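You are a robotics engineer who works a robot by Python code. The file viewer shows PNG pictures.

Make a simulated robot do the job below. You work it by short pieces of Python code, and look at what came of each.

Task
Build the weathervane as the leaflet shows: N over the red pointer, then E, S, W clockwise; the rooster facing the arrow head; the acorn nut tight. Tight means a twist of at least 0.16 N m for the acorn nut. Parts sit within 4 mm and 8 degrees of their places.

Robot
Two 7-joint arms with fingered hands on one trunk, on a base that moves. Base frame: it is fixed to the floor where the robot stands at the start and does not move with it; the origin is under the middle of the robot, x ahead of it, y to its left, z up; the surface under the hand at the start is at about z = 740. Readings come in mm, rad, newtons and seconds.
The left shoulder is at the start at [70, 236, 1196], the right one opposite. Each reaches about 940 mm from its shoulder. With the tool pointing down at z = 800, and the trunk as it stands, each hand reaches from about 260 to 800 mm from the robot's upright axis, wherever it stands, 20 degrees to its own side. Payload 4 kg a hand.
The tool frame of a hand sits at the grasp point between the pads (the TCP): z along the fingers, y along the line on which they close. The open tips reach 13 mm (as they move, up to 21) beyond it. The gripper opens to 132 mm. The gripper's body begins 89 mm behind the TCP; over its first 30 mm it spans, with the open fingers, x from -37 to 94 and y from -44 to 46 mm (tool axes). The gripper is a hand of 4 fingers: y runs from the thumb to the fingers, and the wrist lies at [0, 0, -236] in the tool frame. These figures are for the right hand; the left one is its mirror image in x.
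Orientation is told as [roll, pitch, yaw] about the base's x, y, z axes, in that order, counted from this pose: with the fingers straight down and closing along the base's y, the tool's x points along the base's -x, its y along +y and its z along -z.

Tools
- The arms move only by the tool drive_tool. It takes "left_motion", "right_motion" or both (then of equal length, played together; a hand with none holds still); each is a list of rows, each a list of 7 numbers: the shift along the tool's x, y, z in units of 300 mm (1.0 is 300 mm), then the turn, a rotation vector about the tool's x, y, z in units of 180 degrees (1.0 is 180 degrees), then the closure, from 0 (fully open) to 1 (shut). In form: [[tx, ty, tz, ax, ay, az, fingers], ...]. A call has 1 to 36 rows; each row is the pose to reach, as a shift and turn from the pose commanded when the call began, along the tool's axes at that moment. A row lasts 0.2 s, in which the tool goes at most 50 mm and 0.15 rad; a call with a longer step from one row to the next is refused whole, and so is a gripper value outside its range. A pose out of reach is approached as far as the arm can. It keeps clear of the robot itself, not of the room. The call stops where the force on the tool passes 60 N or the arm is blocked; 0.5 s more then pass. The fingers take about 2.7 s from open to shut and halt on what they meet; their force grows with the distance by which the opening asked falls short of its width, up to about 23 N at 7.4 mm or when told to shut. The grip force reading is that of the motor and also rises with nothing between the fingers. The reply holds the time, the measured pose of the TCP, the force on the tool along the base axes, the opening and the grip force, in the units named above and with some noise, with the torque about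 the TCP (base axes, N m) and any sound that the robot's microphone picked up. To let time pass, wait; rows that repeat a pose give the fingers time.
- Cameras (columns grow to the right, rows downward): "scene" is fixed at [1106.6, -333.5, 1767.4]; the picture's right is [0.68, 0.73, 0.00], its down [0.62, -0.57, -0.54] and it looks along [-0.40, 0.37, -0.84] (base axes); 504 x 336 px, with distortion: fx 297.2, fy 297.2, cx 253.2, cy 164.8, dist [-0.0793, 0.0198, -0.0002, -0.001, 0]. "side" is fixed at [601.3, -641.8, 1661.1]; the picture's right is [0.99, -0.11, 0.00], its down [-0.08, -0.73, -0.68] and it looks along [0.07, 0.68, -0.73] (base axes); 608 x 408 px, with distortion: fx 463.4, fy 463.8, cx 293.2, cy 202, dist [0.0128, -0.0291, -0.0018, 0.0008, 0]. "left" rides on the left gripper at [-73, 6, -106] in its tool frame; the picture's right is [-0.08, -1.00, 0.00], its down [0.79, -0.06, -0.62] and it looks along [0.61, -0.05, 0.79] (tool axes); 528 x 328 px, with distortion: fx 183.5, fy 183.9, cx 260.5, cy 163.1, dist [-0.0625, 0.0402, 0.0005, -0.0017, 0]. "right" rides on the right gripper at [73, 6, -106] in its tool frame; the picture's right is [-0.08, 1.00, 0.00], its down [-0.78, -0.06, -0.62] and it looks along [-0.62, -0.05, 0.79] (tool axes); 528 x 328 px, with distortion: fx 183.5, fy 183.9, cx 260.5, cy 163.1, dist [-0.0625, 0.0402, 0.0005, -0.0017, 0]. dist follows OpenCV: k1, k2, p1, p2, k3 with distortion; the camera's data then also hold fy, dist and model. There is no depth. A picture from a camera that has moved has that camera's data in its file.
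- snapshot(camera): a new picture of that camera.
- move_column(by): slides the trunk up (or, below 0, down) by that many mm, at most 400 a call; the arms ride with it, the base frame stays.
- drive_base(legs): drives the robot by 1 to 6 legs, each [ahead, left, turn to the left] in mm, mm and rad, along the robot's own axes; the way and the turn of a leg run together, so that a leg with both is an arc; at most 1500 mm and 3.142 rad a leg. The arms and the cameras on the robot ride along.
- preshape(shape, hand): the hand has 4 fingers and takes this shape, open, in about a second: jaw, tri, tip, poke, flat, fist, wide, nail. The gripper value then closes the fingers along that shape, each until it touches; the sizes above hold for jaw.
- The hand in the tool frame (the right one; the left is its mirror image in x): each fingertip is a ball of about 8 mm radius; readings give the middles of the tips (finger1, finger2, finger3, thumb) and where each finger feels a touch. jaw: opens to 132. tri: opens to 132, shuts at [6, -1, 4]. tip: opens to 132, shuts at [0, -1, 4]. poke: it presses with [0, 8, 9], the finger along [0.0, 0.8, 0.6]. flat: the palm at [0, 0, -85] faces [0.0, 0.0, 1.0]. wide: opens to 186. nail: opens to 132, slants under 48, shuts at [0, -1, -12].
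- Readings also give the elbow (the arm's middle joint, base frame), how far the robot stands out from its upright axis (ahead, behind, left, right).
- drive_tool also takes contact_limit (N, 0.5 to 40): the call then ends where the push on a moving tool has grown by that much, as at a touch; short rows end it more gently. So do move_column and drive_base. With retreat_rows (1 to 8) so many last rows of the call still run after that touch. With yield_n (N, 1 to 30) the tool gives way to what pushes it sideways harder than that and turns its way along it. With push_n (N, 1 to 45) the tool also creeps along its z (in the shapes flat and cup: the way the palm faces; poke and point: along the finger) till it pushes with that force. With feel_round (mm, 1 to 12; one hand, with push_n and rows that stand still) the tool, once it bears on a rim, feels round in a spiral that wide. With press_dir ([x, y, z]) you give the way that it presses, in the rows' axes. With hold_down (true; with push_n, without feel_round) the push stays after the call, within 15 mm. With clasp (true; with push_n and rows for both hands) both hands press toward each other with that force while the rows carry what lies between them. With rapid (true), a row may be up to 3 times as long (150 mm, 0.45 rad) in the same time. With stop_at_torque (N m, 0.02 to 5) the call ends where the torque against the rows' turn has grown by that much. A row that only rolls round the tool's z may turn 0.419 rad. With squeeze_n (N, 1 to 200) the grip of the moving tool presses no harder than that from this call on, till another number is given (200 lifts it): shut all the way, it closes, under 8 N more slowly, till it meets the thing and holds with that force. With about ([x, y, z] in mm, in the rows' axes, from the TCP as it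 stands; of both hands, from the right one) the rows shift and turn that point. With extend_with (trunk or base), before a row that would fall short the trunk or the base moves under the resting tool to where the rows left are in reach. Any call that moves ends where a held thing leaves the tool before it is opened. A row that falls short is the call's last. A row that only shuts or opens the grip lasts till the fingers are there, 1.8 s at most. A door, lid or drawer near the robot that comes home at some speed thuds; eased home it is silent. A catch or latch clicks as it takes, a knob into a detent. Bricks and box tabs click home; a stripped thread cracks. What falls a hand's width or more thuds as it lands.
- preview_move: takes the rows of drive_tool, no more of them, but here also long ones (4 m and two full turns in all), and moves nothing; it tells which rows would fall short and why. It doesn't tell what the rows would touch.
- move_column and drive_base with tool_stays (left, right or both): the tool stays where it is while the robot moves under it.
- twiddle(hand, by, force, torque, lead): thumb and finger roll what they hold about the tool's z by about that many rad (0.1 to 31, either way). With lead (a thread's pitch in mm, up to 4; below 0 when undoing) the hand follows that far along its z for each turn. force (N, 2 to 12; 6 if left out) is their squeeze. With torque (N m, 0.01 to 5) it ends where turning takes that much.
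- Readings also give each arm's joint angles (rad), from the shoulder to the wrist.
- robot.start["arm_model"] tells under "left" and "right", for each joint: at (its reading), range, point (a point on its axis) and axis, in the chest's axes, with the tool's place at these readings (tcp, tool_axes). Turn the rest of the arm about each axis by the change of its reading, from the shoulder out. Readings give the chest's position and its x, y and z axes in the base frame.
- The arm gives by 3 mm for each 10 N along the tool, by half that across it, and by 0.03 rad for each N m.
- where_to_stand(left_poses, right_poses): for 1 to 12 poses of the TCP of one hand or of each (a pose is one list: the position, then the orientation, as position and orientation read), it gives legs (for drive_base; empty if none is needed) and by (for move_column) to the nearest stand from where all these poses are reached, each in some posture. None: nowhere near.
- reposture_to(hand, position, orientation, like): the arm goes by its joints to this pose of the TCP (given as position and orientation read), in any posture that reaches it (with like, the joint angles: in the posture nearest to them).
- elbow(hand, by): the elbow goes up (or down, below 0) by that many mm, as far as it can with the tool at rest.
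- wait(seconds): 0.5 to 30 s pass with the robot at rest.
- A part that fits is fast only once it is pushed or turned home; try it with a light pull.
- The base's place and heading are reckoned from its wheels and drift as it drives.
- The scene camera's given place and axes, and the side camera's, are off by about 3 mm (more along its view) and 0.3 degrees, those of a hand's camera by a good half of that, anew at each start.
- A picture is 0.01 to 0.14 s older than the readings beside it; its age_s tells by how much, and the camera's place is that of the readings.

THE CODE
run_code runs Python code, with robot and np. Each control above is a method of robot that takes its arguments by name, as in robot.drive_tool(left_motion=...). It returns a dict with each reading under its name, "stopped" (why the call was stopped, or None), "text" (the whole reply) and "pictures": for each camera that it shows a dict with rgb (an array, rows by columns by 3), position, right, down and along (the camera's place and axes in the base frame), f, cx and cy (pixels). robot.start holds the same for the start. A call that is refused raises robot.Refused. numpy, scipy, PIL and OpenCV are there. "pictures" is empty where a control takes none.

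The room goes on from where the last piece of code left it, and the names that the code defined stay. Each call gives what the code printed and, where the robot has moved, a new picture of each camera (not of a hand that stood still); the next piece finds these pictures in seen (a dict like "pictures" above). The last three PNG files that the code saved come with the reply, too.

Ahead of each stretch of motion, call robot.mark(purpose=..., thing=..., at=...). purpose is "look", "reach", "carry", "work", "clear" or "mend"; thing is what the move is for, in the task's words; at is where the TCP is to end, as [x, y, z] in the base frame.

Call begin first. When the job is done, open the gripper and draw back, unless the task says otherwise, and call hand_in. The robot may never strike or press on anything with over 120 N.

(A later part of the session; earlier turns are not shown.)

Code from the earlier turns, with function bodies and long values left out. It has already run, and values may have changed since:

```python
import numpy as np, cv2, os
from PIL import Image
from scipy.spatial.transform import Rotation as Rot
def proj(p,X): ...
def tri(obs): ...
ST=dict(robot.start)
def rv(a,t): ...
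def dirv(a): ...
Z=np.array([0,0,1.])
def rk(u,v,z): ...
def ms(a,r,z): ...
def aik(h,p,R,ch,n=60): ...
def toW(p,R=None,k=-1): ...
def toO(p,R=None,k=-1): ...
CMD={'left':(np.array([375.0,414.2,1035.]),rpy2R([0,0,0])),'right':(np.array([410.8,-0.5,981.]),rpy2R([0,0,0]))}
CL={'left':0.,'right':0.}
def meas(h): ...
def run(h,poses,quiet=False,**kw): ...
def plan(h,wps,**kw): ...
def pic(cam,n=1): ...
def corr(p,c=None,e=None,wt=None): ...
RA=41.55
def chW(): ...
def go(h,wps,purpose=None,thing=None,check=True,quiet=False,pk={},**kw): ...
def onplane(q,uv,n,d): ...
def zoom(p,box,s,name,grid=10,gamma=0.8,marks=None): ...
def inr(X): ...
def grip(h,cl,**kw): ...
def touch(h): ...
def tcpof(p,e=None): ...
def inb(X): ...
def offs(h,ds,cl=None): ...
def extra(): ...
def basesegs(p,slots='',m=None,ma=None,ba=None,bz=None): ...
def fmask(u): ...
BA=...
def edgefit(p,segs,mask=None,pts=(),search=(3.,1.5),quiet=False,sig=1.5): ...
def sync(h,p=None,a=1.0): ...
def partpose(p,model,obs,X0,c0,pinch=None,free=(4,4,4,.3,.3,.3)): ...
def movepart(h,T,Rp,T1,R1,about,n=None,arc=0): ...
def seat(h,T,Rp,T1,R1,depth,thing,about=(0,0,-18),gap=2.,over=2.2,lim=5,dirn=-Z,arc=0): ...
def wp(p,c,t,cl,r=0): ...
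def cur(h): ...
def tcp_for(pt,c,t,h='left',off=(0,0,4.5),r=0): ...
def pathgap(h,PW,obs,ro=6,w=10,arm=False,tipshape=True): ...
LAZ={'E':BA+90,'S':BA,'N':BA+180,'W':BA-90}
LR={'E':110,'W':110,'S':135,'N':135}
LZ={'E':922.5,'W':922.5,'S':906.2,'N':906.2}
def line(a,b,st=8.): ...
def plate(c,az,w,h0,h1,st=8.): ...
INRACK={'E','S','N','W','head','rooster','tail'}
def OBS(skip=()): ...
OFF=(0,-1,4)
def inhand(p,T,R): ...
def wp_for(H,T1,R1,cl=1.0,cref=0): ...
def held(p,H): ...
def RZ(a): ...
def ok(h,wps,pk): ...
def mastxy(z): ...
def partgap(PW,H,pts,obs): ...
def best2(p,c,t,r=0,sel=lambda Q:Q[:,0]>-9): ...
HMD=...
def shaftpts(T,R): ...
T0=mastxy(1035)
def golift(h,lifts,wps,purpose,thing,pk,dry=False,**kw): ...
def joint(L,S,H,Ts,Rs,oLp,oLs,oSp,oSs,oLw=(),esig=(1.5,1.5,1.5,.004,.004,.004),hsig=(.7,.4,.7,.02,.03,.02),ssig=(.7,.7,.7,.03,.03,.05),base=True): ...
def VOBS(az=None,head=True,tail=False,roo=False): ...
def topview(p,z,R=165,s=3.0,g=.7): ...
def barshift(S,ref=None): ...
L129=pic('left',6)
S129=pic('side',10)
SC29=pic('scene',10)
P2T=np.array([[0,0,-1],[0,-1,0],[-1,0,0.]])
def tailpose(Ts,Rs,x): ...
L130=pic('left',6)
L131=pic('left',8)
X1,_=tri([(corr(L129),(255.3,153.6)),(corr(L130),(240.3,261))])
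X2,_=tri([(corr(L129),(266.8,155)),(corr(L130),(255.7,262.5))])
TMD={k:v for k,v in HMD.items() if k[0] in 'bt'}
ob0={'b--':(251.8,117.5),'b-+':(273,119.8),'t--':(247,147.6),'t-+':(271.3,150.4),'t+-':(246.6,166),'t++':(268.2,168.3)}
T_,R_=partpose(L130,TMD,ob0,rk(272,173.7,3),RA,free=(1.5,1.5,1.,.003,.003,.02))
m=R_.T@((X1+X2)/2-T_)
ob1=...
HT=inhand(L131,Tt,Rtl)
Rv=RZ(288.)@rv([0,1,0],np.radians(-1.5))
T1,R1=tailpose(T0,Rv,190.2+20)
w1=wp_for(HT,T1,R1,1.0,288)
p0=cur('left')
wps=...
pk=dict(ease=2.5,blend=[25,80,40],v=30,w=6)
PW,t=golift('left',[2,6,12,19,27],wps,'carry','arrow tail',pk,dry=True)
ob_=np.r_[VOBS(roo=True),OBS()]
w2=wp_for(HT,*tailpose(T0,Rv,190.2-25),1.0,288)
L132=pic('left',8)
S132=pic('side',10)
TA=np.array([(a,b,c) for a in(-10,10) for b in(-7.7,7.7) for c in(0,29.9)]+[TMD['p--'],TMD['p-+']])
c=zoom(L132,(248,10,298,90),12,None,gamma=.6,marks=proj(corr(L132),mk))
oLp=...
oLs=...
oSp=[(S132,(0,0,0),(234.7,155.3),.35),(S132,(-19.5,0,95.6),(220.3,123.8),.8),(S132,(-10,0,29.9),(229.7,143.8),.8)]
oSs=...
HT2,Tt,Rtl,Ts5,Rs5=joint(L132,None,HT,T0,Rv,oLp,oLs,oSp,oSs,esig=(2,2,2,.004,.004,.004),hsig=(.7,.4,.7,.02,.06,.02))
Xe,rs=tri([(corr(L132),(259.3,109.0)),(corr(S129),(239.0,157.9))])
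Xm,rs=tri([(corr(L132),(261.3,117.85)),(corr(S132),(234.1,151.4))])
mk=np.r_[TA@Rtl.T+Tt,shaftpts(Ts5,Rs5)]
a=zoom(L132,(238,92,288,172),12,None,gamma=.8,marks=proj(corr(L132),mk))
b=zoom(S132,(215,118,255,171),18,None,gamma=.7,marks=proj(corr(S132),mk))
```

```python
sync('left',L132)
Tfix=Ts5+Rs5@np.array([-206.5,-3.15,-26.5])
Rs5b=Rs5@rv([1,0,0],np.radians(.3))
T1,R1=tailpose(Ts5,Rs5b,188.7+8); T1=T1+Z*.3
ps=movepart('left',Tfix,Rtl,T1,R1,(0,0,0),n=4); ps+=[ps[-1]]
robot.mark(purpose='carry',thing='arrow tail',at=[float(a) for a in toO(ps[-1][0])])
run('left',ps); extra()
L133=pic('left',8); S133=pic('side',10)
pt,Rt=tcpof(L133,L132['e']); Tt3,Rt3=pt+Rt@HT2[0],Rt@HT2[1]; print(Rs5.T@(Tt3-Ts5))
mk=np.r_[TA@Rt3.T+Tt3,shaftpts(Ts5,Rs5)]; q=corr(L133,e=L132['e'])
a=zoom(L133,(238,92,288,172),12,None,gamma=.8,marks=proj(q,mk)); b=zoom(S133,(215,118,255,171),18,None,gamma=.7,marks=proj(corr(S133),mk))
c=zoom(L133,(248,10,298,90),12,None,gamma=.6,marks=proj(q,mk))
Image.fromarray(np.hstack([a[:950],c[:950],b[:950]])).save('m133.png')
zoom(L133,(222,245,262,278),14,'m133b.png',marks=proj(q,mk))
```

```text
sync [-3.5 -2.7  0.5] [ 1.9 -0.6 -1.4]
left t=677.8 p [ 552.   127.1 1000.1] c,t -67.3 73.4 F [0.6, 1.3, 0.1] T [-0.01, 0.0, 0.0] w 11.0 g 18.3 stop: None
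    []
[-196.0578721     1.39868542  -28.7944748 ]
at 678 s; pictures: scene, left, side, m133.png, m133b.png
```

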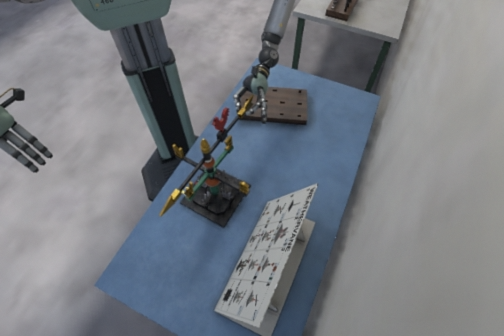

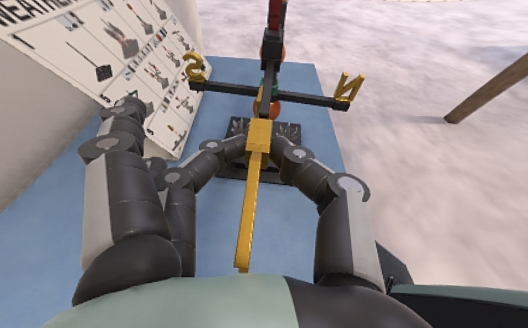

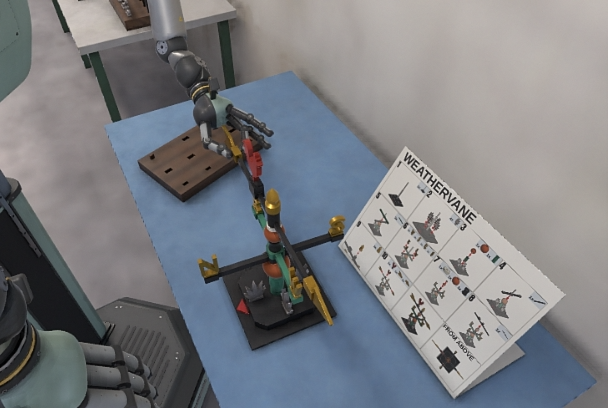

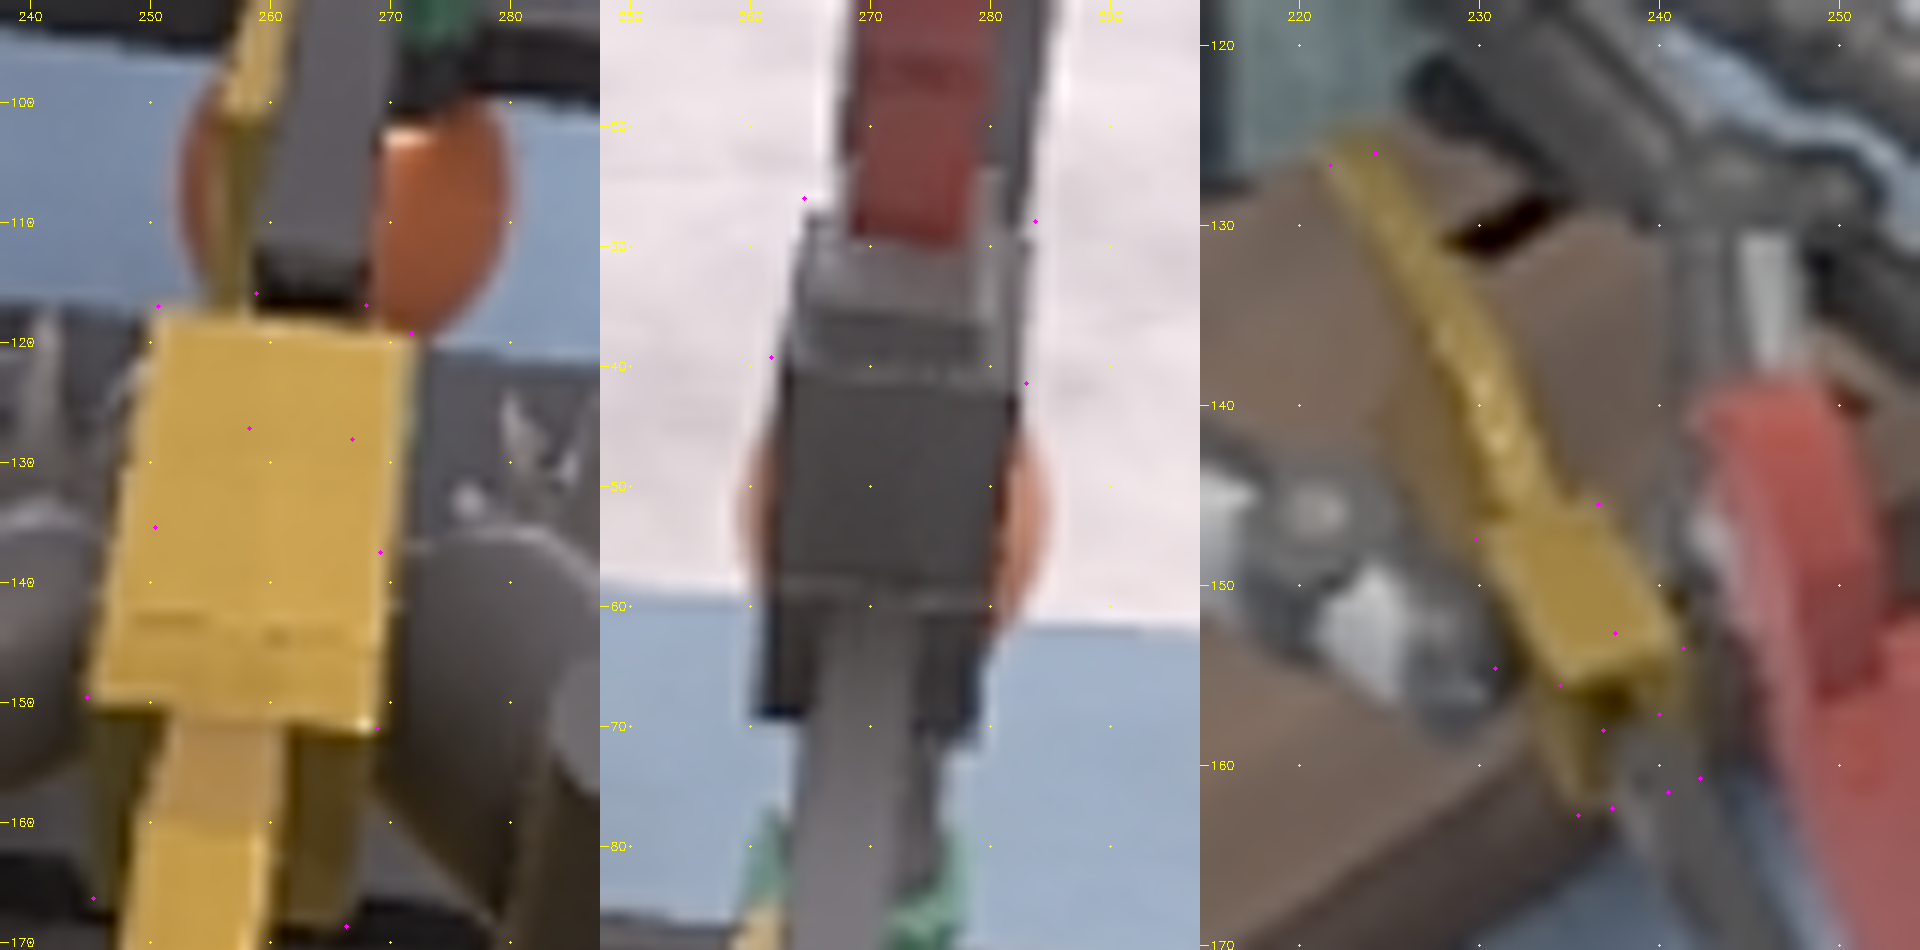

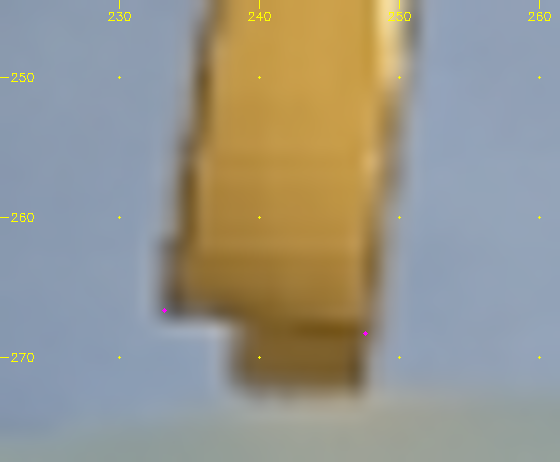

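```python
for nm,uv in (('chamfer start',(263.7,112.3)),('chamfer end',(263.4,115.3))):
    Xe,rs=tri([(q,uv),(corr(S129),(239.0,157.9))]); print(nm,(Rs5.T@(Xe-Ts5)).round(1),rs)
Xm,rs=tri([(q,(261.3,117.85)),(corr(S133),(237.7,154.4))]); print('mouth top edge',(Rs5.T@(Xm-Ts5)).round(1),rs)
# lateral offset from the hand camera alone
a_=Rs5.T@(onplane(q,(263.7,112.3),Rs5[:,2],Rs5[:,2]@(Ts5+Rs5@[0,0,-22.3]))-Ts5); b_=Rs5.T@(onplane(q,(261.3,117.85),Rs5[:,2],Rs5[:,2]@(Ts5+Rs5@[0,0,-18.3]))-Ts5); print(a_.round(1),b_.round(1))
print(np.degrees(Rot.from_matrix((Rs5@P2T).T@Rt3).as_rotvec()).round(1))
```

```text
chamfer start [-187.2    0.2  -20.8] [array([-0.06, -0.02]), array([-0.02,  0.01])]
chamfer end [-188.9    0.4  -22.3] [array([-0.35, -0.12]), array([-0.13,  0.04])]
mouth top edge [-196.3    1.1  -18.4] [array([0.28, 0.09]), array([ 0.1 , -0.03])]
[-185.5    0.2  -22.3] [-196.3    1.3  -18.3]
[-0.1  0.3 -0.4]
at 678 s; pictures: none, as the robot has not moved
```

```python
Tcur=Ts5+Rs5@np.array([-196.3,1.0,-29.2])
T1,R1=tailpose(Ts5,Rs5,188.9-26.3)
pA=toW(*meas('left'))[0]; din=Rs5[:,0]
seat('left',Tcur,R1,T1,R1,26.3,'arrow tail',about=(0,0,0),gap=4,over=5.0,lim=5,dirn=din)
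print('moved',(Rs5.T@(toW(*meas('left'))[0]-pA)).round(1))
L134=pic('left',8); S134=pic('side',10)
a=zoom(L134,(228,20,298,280),3.5,None,gamma=.7) if False else zoom(L134,(228,20,298,280),3,None,gamma=.7); b=zoom(S134,(215,125,285,203),10,None,gamma=.7)
Image.fromarray(np.hstack([a[:780],b[:780]])).save('m134.png')
```

```text
left t=681.0 p [ 562.5   94.9 1002.1] c,t -67.5 73.4 F [-0.7, 1.8, -0.5] T [-0.02, -0.05, 0.0] w 11.3 g 18.0 stop: stopped in row 14 (left hand): the force on the tool changed by as much as was asked; the commanded pose now lies on the row's line, as far along as the tool got
    ["stopped in row 14 (left hand): the force on the tool changed by as much as was asked; the commanded pose now lies on the row's line, as far along as the tool got"]
  left to go 2.2
moved [33.9 -0.   1. ]
at 681 s; pictures: scene, left, side, m134.png
```

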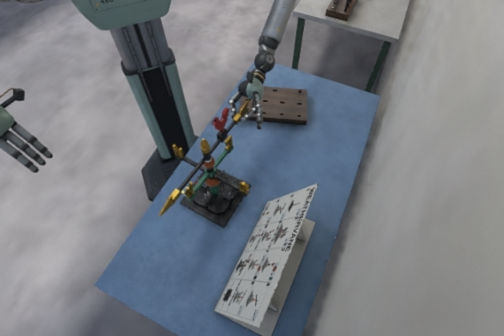

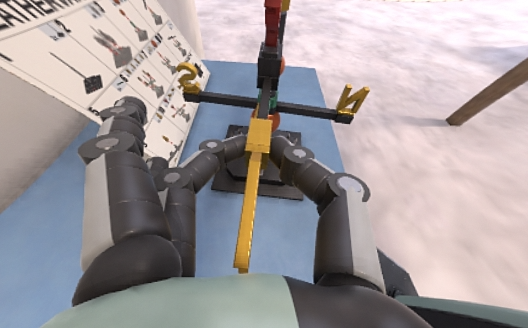

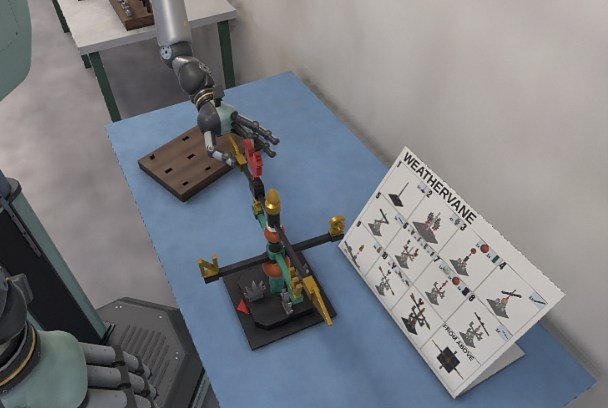

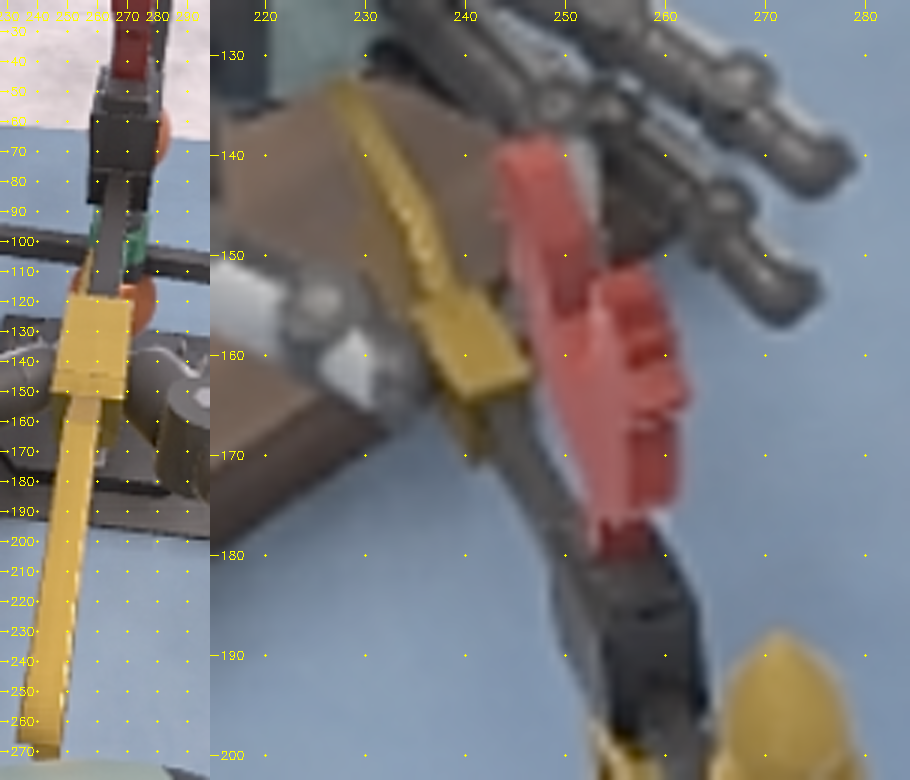

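```python
def VOBS2():
    d=dirv(288); T=mastxy(1035)
    o=line(T-Z*28-d*190,T-Z*28+d*168)+line(T,T+Z*52)+line(T-Z*26+d*168,T-Z*28+d*232)+line(T-Z*10+d*170,T-Z*28+d*230)+line(T-Z*42+d*170,T-Z*28+d*230)
    o+=plate(T-Z*34-d*88,108,14,6,36)+plate(T-d*90,108,40,4,84)+plate(T-Z*52-d*226,108,32,3,36)
    return np.array(o)
def OBS3():
    o=line(ms(0,0,790),ms(0,0,1049))+line(ms(BA,-60,900),ms(BA,146,900))+line(ms(BA+90,-121,916),ms(BA+90,121,916))
    for k in 'ESNW': o+=plate(ms(LAZ[k],LR[k],LZ[k]),LAZ[k],18 if k=='W' else 12,4,43)
    return np.r_[np.array(o),VOBS2()]
cl0=1-38/132; p0=cur('left'); p0[3]+=360; print(p0)
BP=ms(BA+180,98,901)
for tb in (0,-10,10):
    g_b=wp(tcp_for(BP,BA+180,tb,off=OFF,r=3),BA+180,tb,cl0,3); hov=np.array(g_b); hov[2]+=35
    print(tb,best2(np.array(g_b[:3]),BA+180,tb),pathgap('left',[g_b],OBS3()))
    wps=[wp(p0[:3]+Z*45-din*40,p0[3]-2,p0[4]-6,cl0,p0[6]),wp(ms(BA+90,200,1065)+dirv(198)*70,255,45,cl0,1),wp(ms(BA+90,70,1020)+dirv(198)*125,208,tb+8,cl0,3),wp(hov[:3]+Z*40,BA+180,tb,cl0,3),list(hov)]
    pk=dict(ease=2.5,blend=[30,70,60,25],v=32,w=7)
    _cl=CL['left']; CL['left']=cl0
    print(ok('left',wps,pk),pathgap('left',plan('left',wps,**pk),OBS3())); CL['left']=_cl
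```

```text
[5.62514311e+02 9.49058336e+01 1.00210000e+03 2.92459483e+02
 7.32042463e+01 1.00000000e+00 6.91352465e-01]
0 none [14]
(23, 'every row is in reach') [-2, 11, 8, 1, -3, 2, 11, 7, -3, -15, -8, -13, -3, 9, 24, 34, 45, 52, 37, 23, 15, 13, 13]
-10 none [16]
(23, 'every row is in reach') [-1, 11, 8, 0, -3, 4, 13, 2, -7, -10, -10, -12, -1, 10, 25, 38, 49, 53, 36, 21, 14, 13, 13]
10 none [13]
(22, 'every row is in reach') [-2, 11, 8, 1, -3, 2, 11, 6, -4, -12, -10, -10, 3, 12, 18, 27, 33, 33, 27, 17, 13, 13]
at 681 s; pictures: scene, side
```

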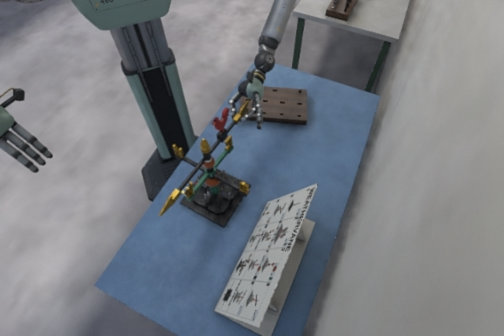

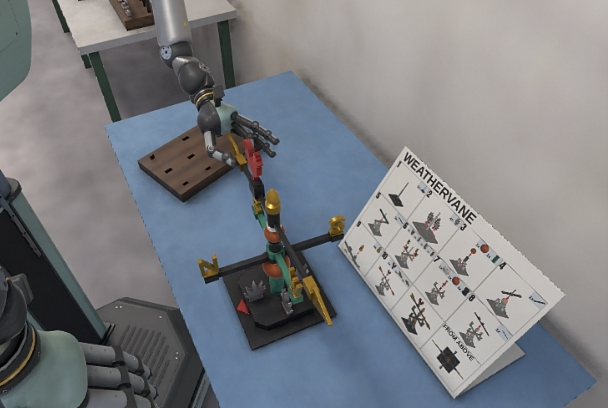

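```python
import itertools
HUBT=mastxy(1035); pm,Rm=toW(*meas('left')); qn=np.array(ST['left_joint angles']); bestT=None
for perm in itertools.permutations(range(3)):
    for sg in itertools.product((1,-1),repeat=3):
        M=np.eye(3)[:,perm]*np.array(sg)
        if np.linalg.det(M)<0: continue
        T0=M; Q,m_,E_q,J_=aik('left',pm,Rm,chW(),120)
        if len(Q):
            d=np.abs(Q-qn).max(1).min()
            if bestT is None or d<bestT[0]: bestT=(d,M.copy())
T0=bestT[1]; print(bestT)
for tb in (0,-10):
    g_b=wp(tcp_for(BP,BA+180,tb,off=OFF,r=3),BA+180,tb,cl0,3); hov=np.array(g_b); hov[2]+=35
    print(tb,best2(np.array(g_b[:3]),BA+180,tb))
    wps=[wp(p0[:3]+Z*75-din*30,p0[3]-2,p0[4]-8,cl0,p0[6]),wp(ms(BA+90,175,1170),255,30,cl0,2),wp(ms(BA+90,40,1165)+dirv(198)*75,205,tb,cl0,3),wp(hov[:3]+Z*110,BA+180,tb,cl0,3),list(hov)]
    pk=dict(ease=2.5,blend=[35,70,60,50],v=36,w=7)
    _cl=CL['left']; CL['left']=cl0
    print(ok('left',wps,pk),pathgap('left',plan('left',wps,**pk),OBS3())); CL['left']=_cl
```

```text
(np.float64(0.020149622414170842), array([[ 0.,  1., -0.],
       [ 1.,  0., -0.],
       [ 0.,  0., -1.]]))
0 0.45 [ 1.49  0.12 -2.12  1.57 -1.01 -0.08  2.11] el [ 568.  120. 1370.]
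(26, 'every row is in reach') [-2, 11, 17, 37, 48, 39, 34, 33, 35, 36, 33, 29, 24, 23, 25, 29, 35, 43, 54, 50, 57, 59, 42, 17, 13, 13]
-10 0.37 [ 1.5   0.02 -2.16  1.6  -1.09 -0.23  2.25] el [ 557.   87. 1373.]
(27, 'every row is in reach') [-2, 11, 17, 37, 48, 39, 34, 33, 35, 37, 34, 32, 26, 25, 26, 29, 33, 39, 47, 56, 51, 57, 63, 38, 16, 13, 13]
at 681 s; pictures: scene, side
```

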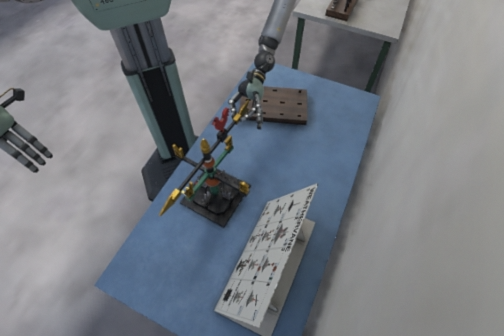

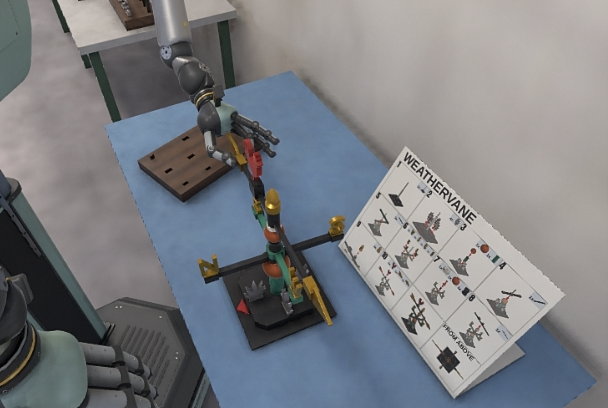

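```python
robot.mark(purpose='clear',thing='arrow tail',at=[float(a) for a in toO(p0[:3]+Z*75-din*30)])
grip('left',cl0)
L135=pic('left',8); S135=pic('side',10); barshift(S135)
a=zoom(L135,(228,20,298,280),3,None,gamma=.7); b=zoom(S135,(215,125,285,203),10,None,gamma=.7)
Image.fromarray(np.hstack([a[:780],b[:780]])).save('m135.png')
Image.fromarray(np.hstack([zoom(p,(238,35,292,175),7,None,gamma=.6) for p in (L134,L135)])).save('m135b.png')
```

```text
left t=682.7 p [ 561.7   94.6 1002.7] c,t -67.5 73.5 F [0.1, 0.1, 0.0] T [0.01, -0.02, -0.03] w 38.8 g 0.1 stop: None
{'left_fingertips': [[-23.9, 93.7, -4.7], [0.0, 27.5, 4.6], [23.0, 99.8, -8.3], [-0.3, -27.7, 3.0]]} {}
{'N': (-5.0, -2.1, 0.0, 0.98), 'S': (-5.0, -2.1, -0.3, 0.93), 'W': (-3.2, -1.7, -0.0, 0.72), 'E': (-4.0, -2.1, 0.0, 0.95)}
at 683 s; pictures: scene, left, side, m135.png, m135b.png
```

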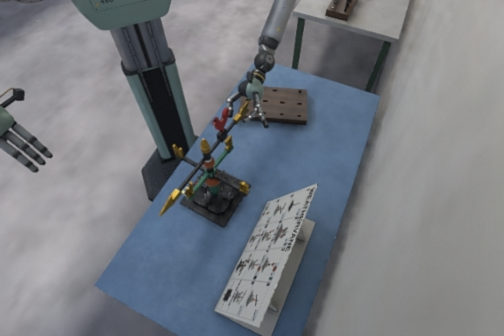

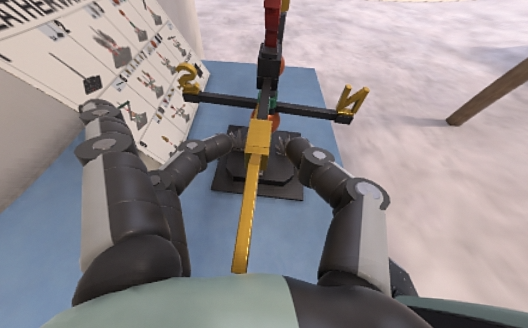

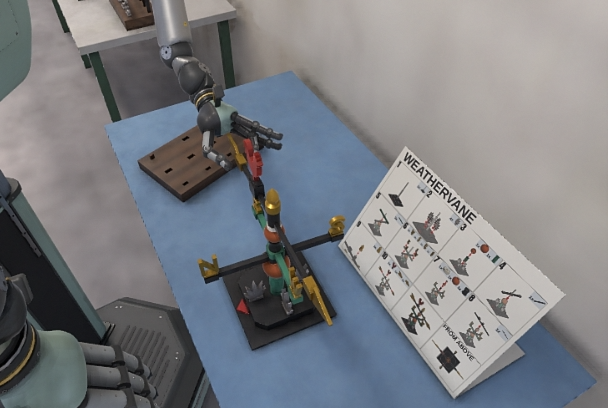

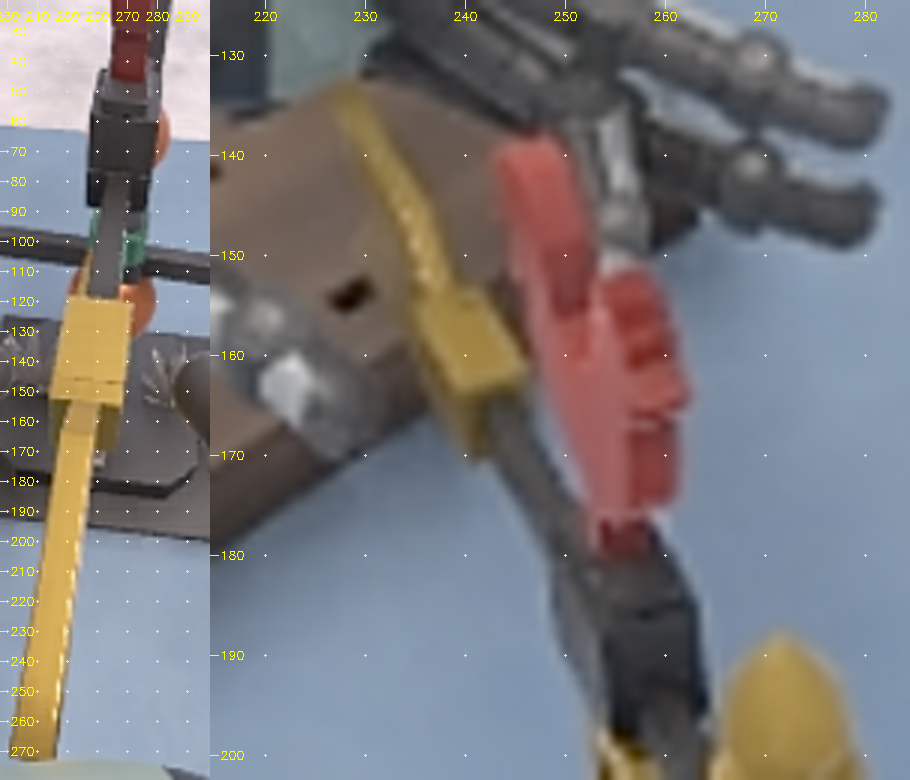

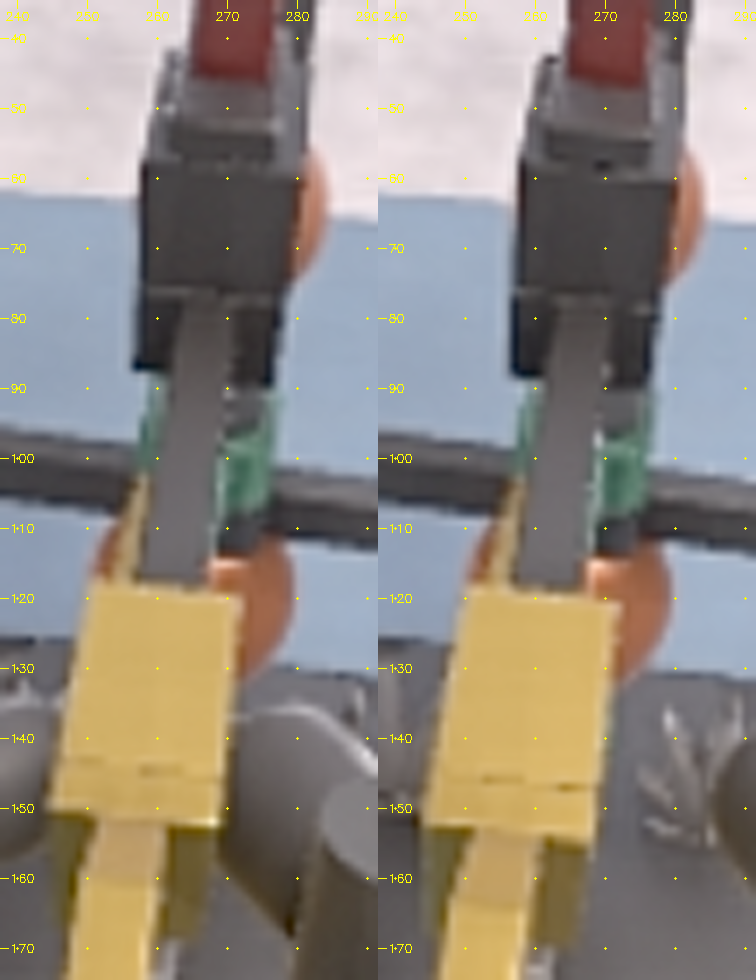

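```python
tb=0
g_b=wp(tcp_for(BP,BA+180,tb,off=OFF,r=3),BA+180,tb,cl0,3); hov=np.array(g_b); hov[2]+=35
wps=[wp(p0[:3]+Z*75-din*34,p0[3]-2,p0[4]-8,cl0,p0[6]),wp(ms(BA+90,178,1174),255,30,cl0,2),wp(ms(BA+90,40,1168)+dirv(198)*78,205,tb,cl0,3),wp(hov[:3]+Z*110,BA+180,tb,cl0,3),list(hov)]
go('left',wps,'mend','black bar',pk=pk)
print(ST['left_joint angles'],ST['chest position'])
L136=pic('left',8); S136=pic('side',10); barshift(S136)
edgefit(L136,basesegs(L136,''),fmask)
print('tcp cam',inb(tcpof(L136)[0]),'meas',inb(toW(*meas('left'))[0]),'cmd',inb(hov[:3]))
mk=[ms(BA+180,r_,906.2)+dirv(BA+90)*y for r_ in (30,60,90,118) for y in(-6,6)]
zoom(L136,(200,20,330,240),5,'l136z.png',gamma=.6,marks=proj(corr(L136),mk))
```

```text
left t=689.1 p [ 529.1 -113.6  941.1] c,t -161.8 -0.5 F [0.3, 0.4, 0.6] T [0.03, 0.03, -0.01] w 38.6 g 0.0 stop: None
[1.557, 0.185, -2.077, 1.719, -1.03, -0.126, 2.169] [100.2, 21.8, 1414.0]
{'N': (-5.0, -2.1, 0.5, 0.82), 'S': (-5.0, -2.1, -0.3, 0.92), 'W': (-3.2, -1.7, 0.2, 0.71), 'E': (-4.0, -2.1, 0.0, 0.95)}
  fit n 52 rms 0.30 e [0.1 0.5 0.2] [-0.3  0.3 -0.2]
tcp cam [-9.7410e+01 -2.9000e-01  9.4057e+02] meas [-9.694e+01  3.500e-01  9.411e+02] cmd [-9.8000e+01 -7.9000e-01  9.4005e+02]
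at 689 s; pictures: scene, left, side, l136z.png
```

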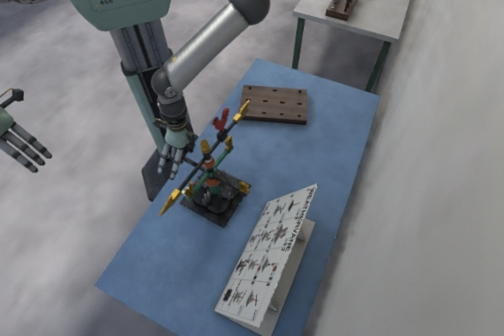

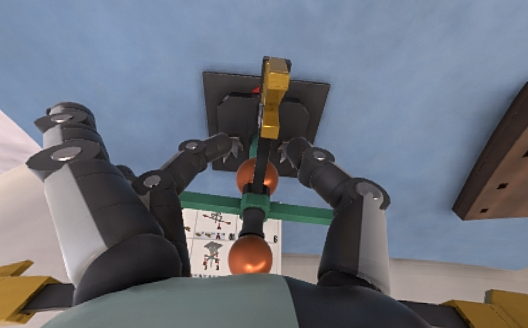

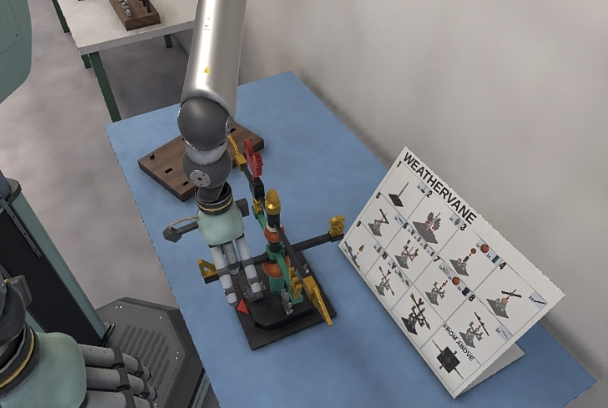

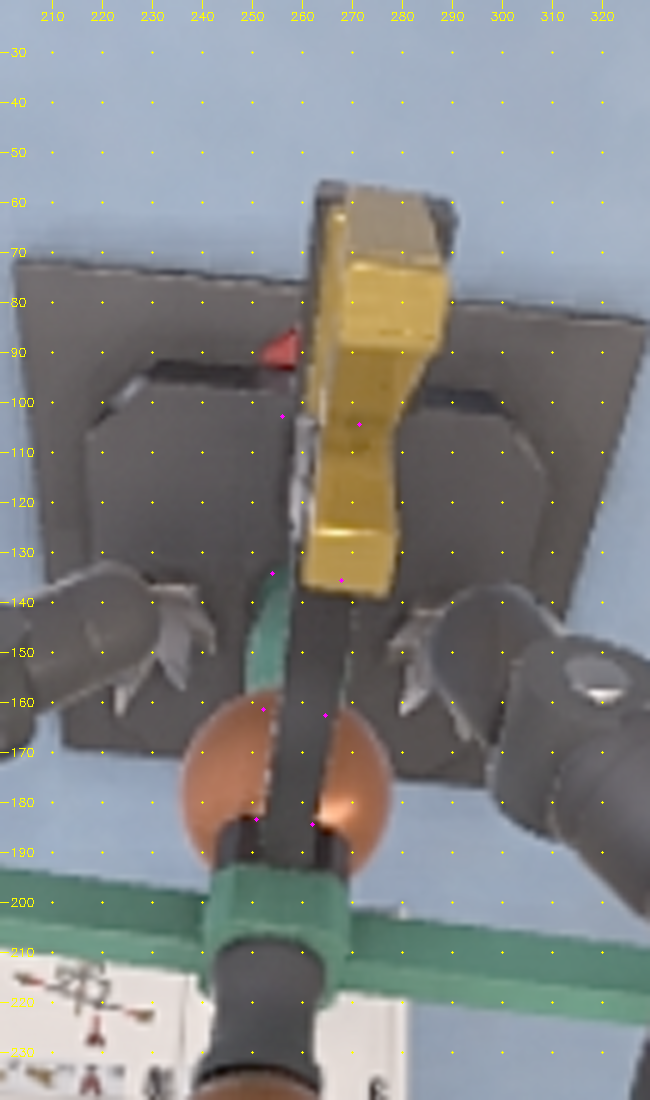

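```python
sync('left',L136)
g_b=wp(tcp_for(BP+dirv(BA+90)*.3,BA+180,0,off=OFF,r=3),BA+180,0,1-27/132,3)
go('left',[g_b],'mend','black bar',pk=dict(v=12,ease=2))
L137=pic('left',6); edgefit(L137,basesegs(L137,''),fmask)
pt,Rt=tcpof(L137); print('pinch cam',inb(pt+Rt@OFF),'meas',inb(toW(*meas('left'))[0]+Rt@OFF))
zoom(L137,(200,40,330,260),5,'l137z.png',gamma=.6,marks=proj(corr(L137),mk))
```

```text
sync [0.5 0.9 0.7] [ 2.3 -8.1  3.3]
left t=690.5 p [ 529.8 -116.5  904.8] c,t -161.7 0.0 F [-0.8, 0.0, 0.1] T [0.0, 0.01, 0.04] w 26.1 g 0.0 stop: None
  fit n 34 rms 0.11 e [ 0.5 -0.2 -0.6] [0.2 0.6 0.1]
pinch cam [-98.21  -1.   900.49] meas [-97.15  -1.84 900.75]
at 690 s; pictures: scene, left, side, l137z.png
```

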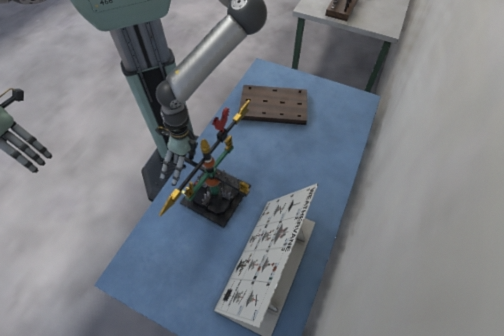

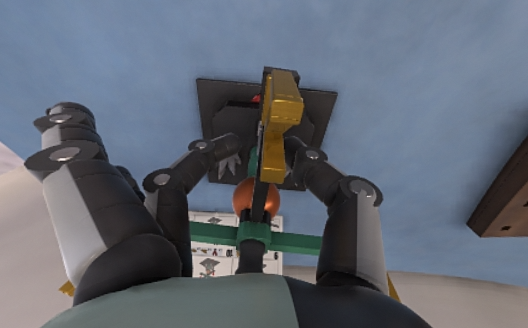

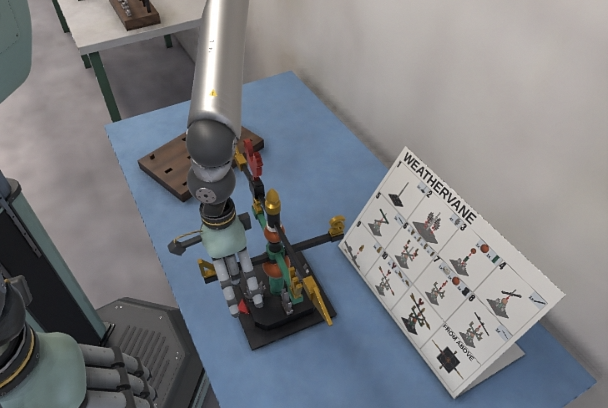

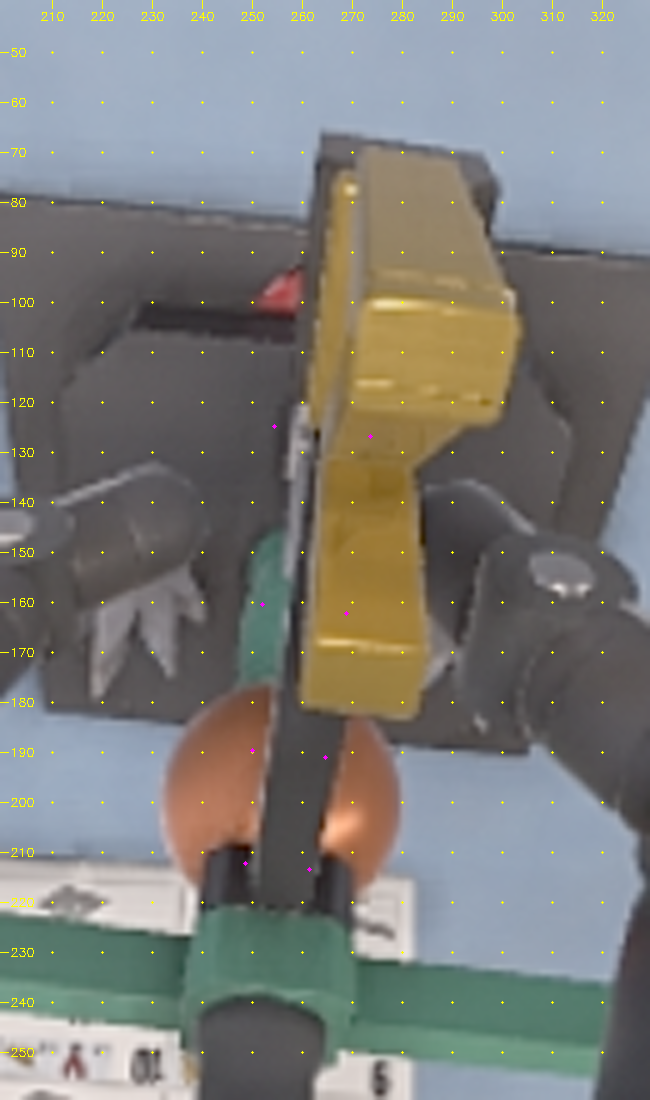

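```python
ps=offs('left',[dirv(BA+90)*.7],cl=CL['left']+.02); ps+=[(ps[0][0],ps[0][1],1.0)]
run('left',ps,squeeze_n=3); touch('left')
L138=pic('left',6); S138=pic('side',10); barshift(S138)
edgefit(L138,basesegs(L138,''),fmask)
zoom(L138,(200,40,330,260),5,'l138z.png',gamma=.6,marks=proj(corr(L138),mk))
```

```text
left t=692.4 p [ 529.8 -116.4  904.3] c,t -161.7 0.0 F [-0.7, 0.0, 0.2] T [0.01, -0.01, -0.02] w 7.5 g 2.6 stop: None
{'left_fingertips': [[-22.8, 96.9, -7.7], [-0.5, 8.0, 5.6], [23.7, 95.6, -5.5], [0.2, -16.8, 3.6]], 'left_touch': [None, [0.2, 2.3, 4.9], None, [0.4, -9.7, 4.2]]} {}
{'N': (-2.5, -1.1, 1.3, 0.57), 'S': (-2.7, -1.2, 0.2, 0.96), 'W': (-1.5, -0.8, 0.2, 0.9), 'E': (-2.2, -1.2, 0.0, 0.96)}
  fit n 39 rms 0.13 e [-1.  -0.8  0.6] [ 0.6 -0.9 -0.4]
at 692 s; pictures: scene, left, side, l138z.png
```

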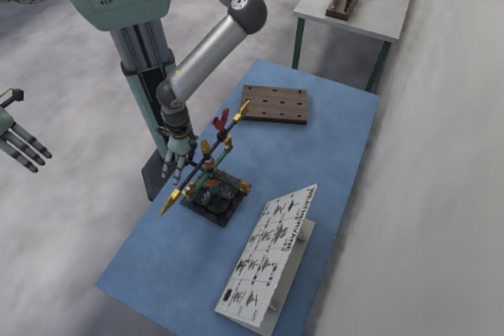

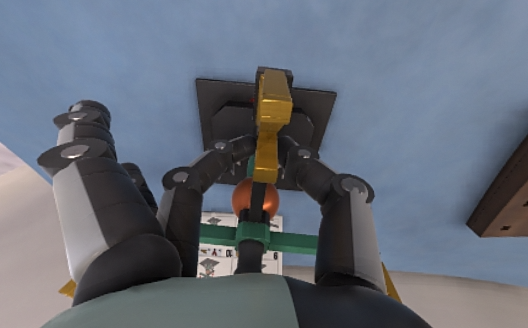

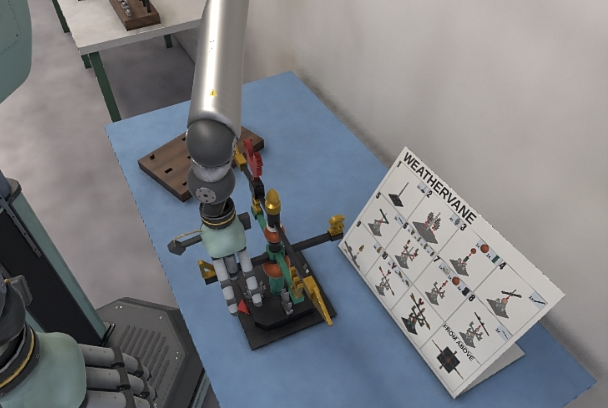

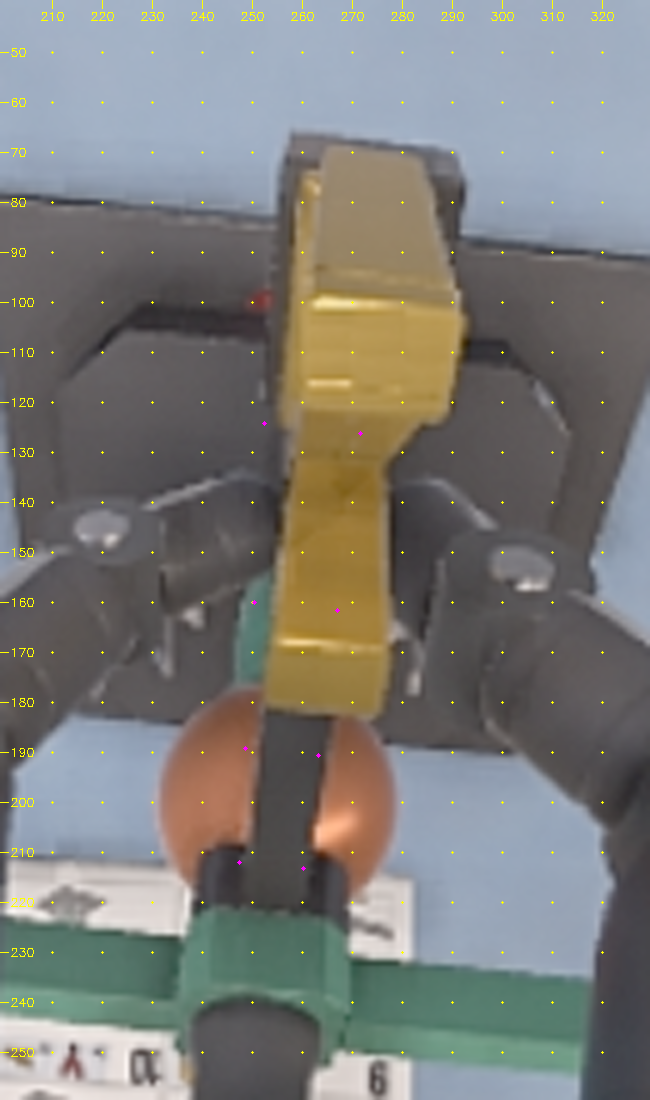

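```python
run('left',offs('left',[dirv(288)*d for d in (.7,1.4,2.0,2.0)]))
L139=pic('left',6); S139=pic('side',10); barshift(S139)
Image.fromarray(np.hstack([topview(S139,LZ['N']),topview(S139,LZ['W'])])).save('bars139.png')
```

```text
left t=693.3 p [ 529.5 -117.2  906.1] c,t -161.7 0.0 F [-1.2, 0.2, 0.5] T [0.02, 0.02, -0.01] w 6.9 g 3.0 stop: None
{'N': (-1.5, -0.6, 1.0, 0.56), 'S': (-2.0, -0.8, 0.2, 0.97), 'W': (-1.0, -0.5, 0.2, 0.95), 'E': (-1.8, -0.9, 0.0, 0.97)}
at 693 s; pictures: scene, side, bars139.png
```

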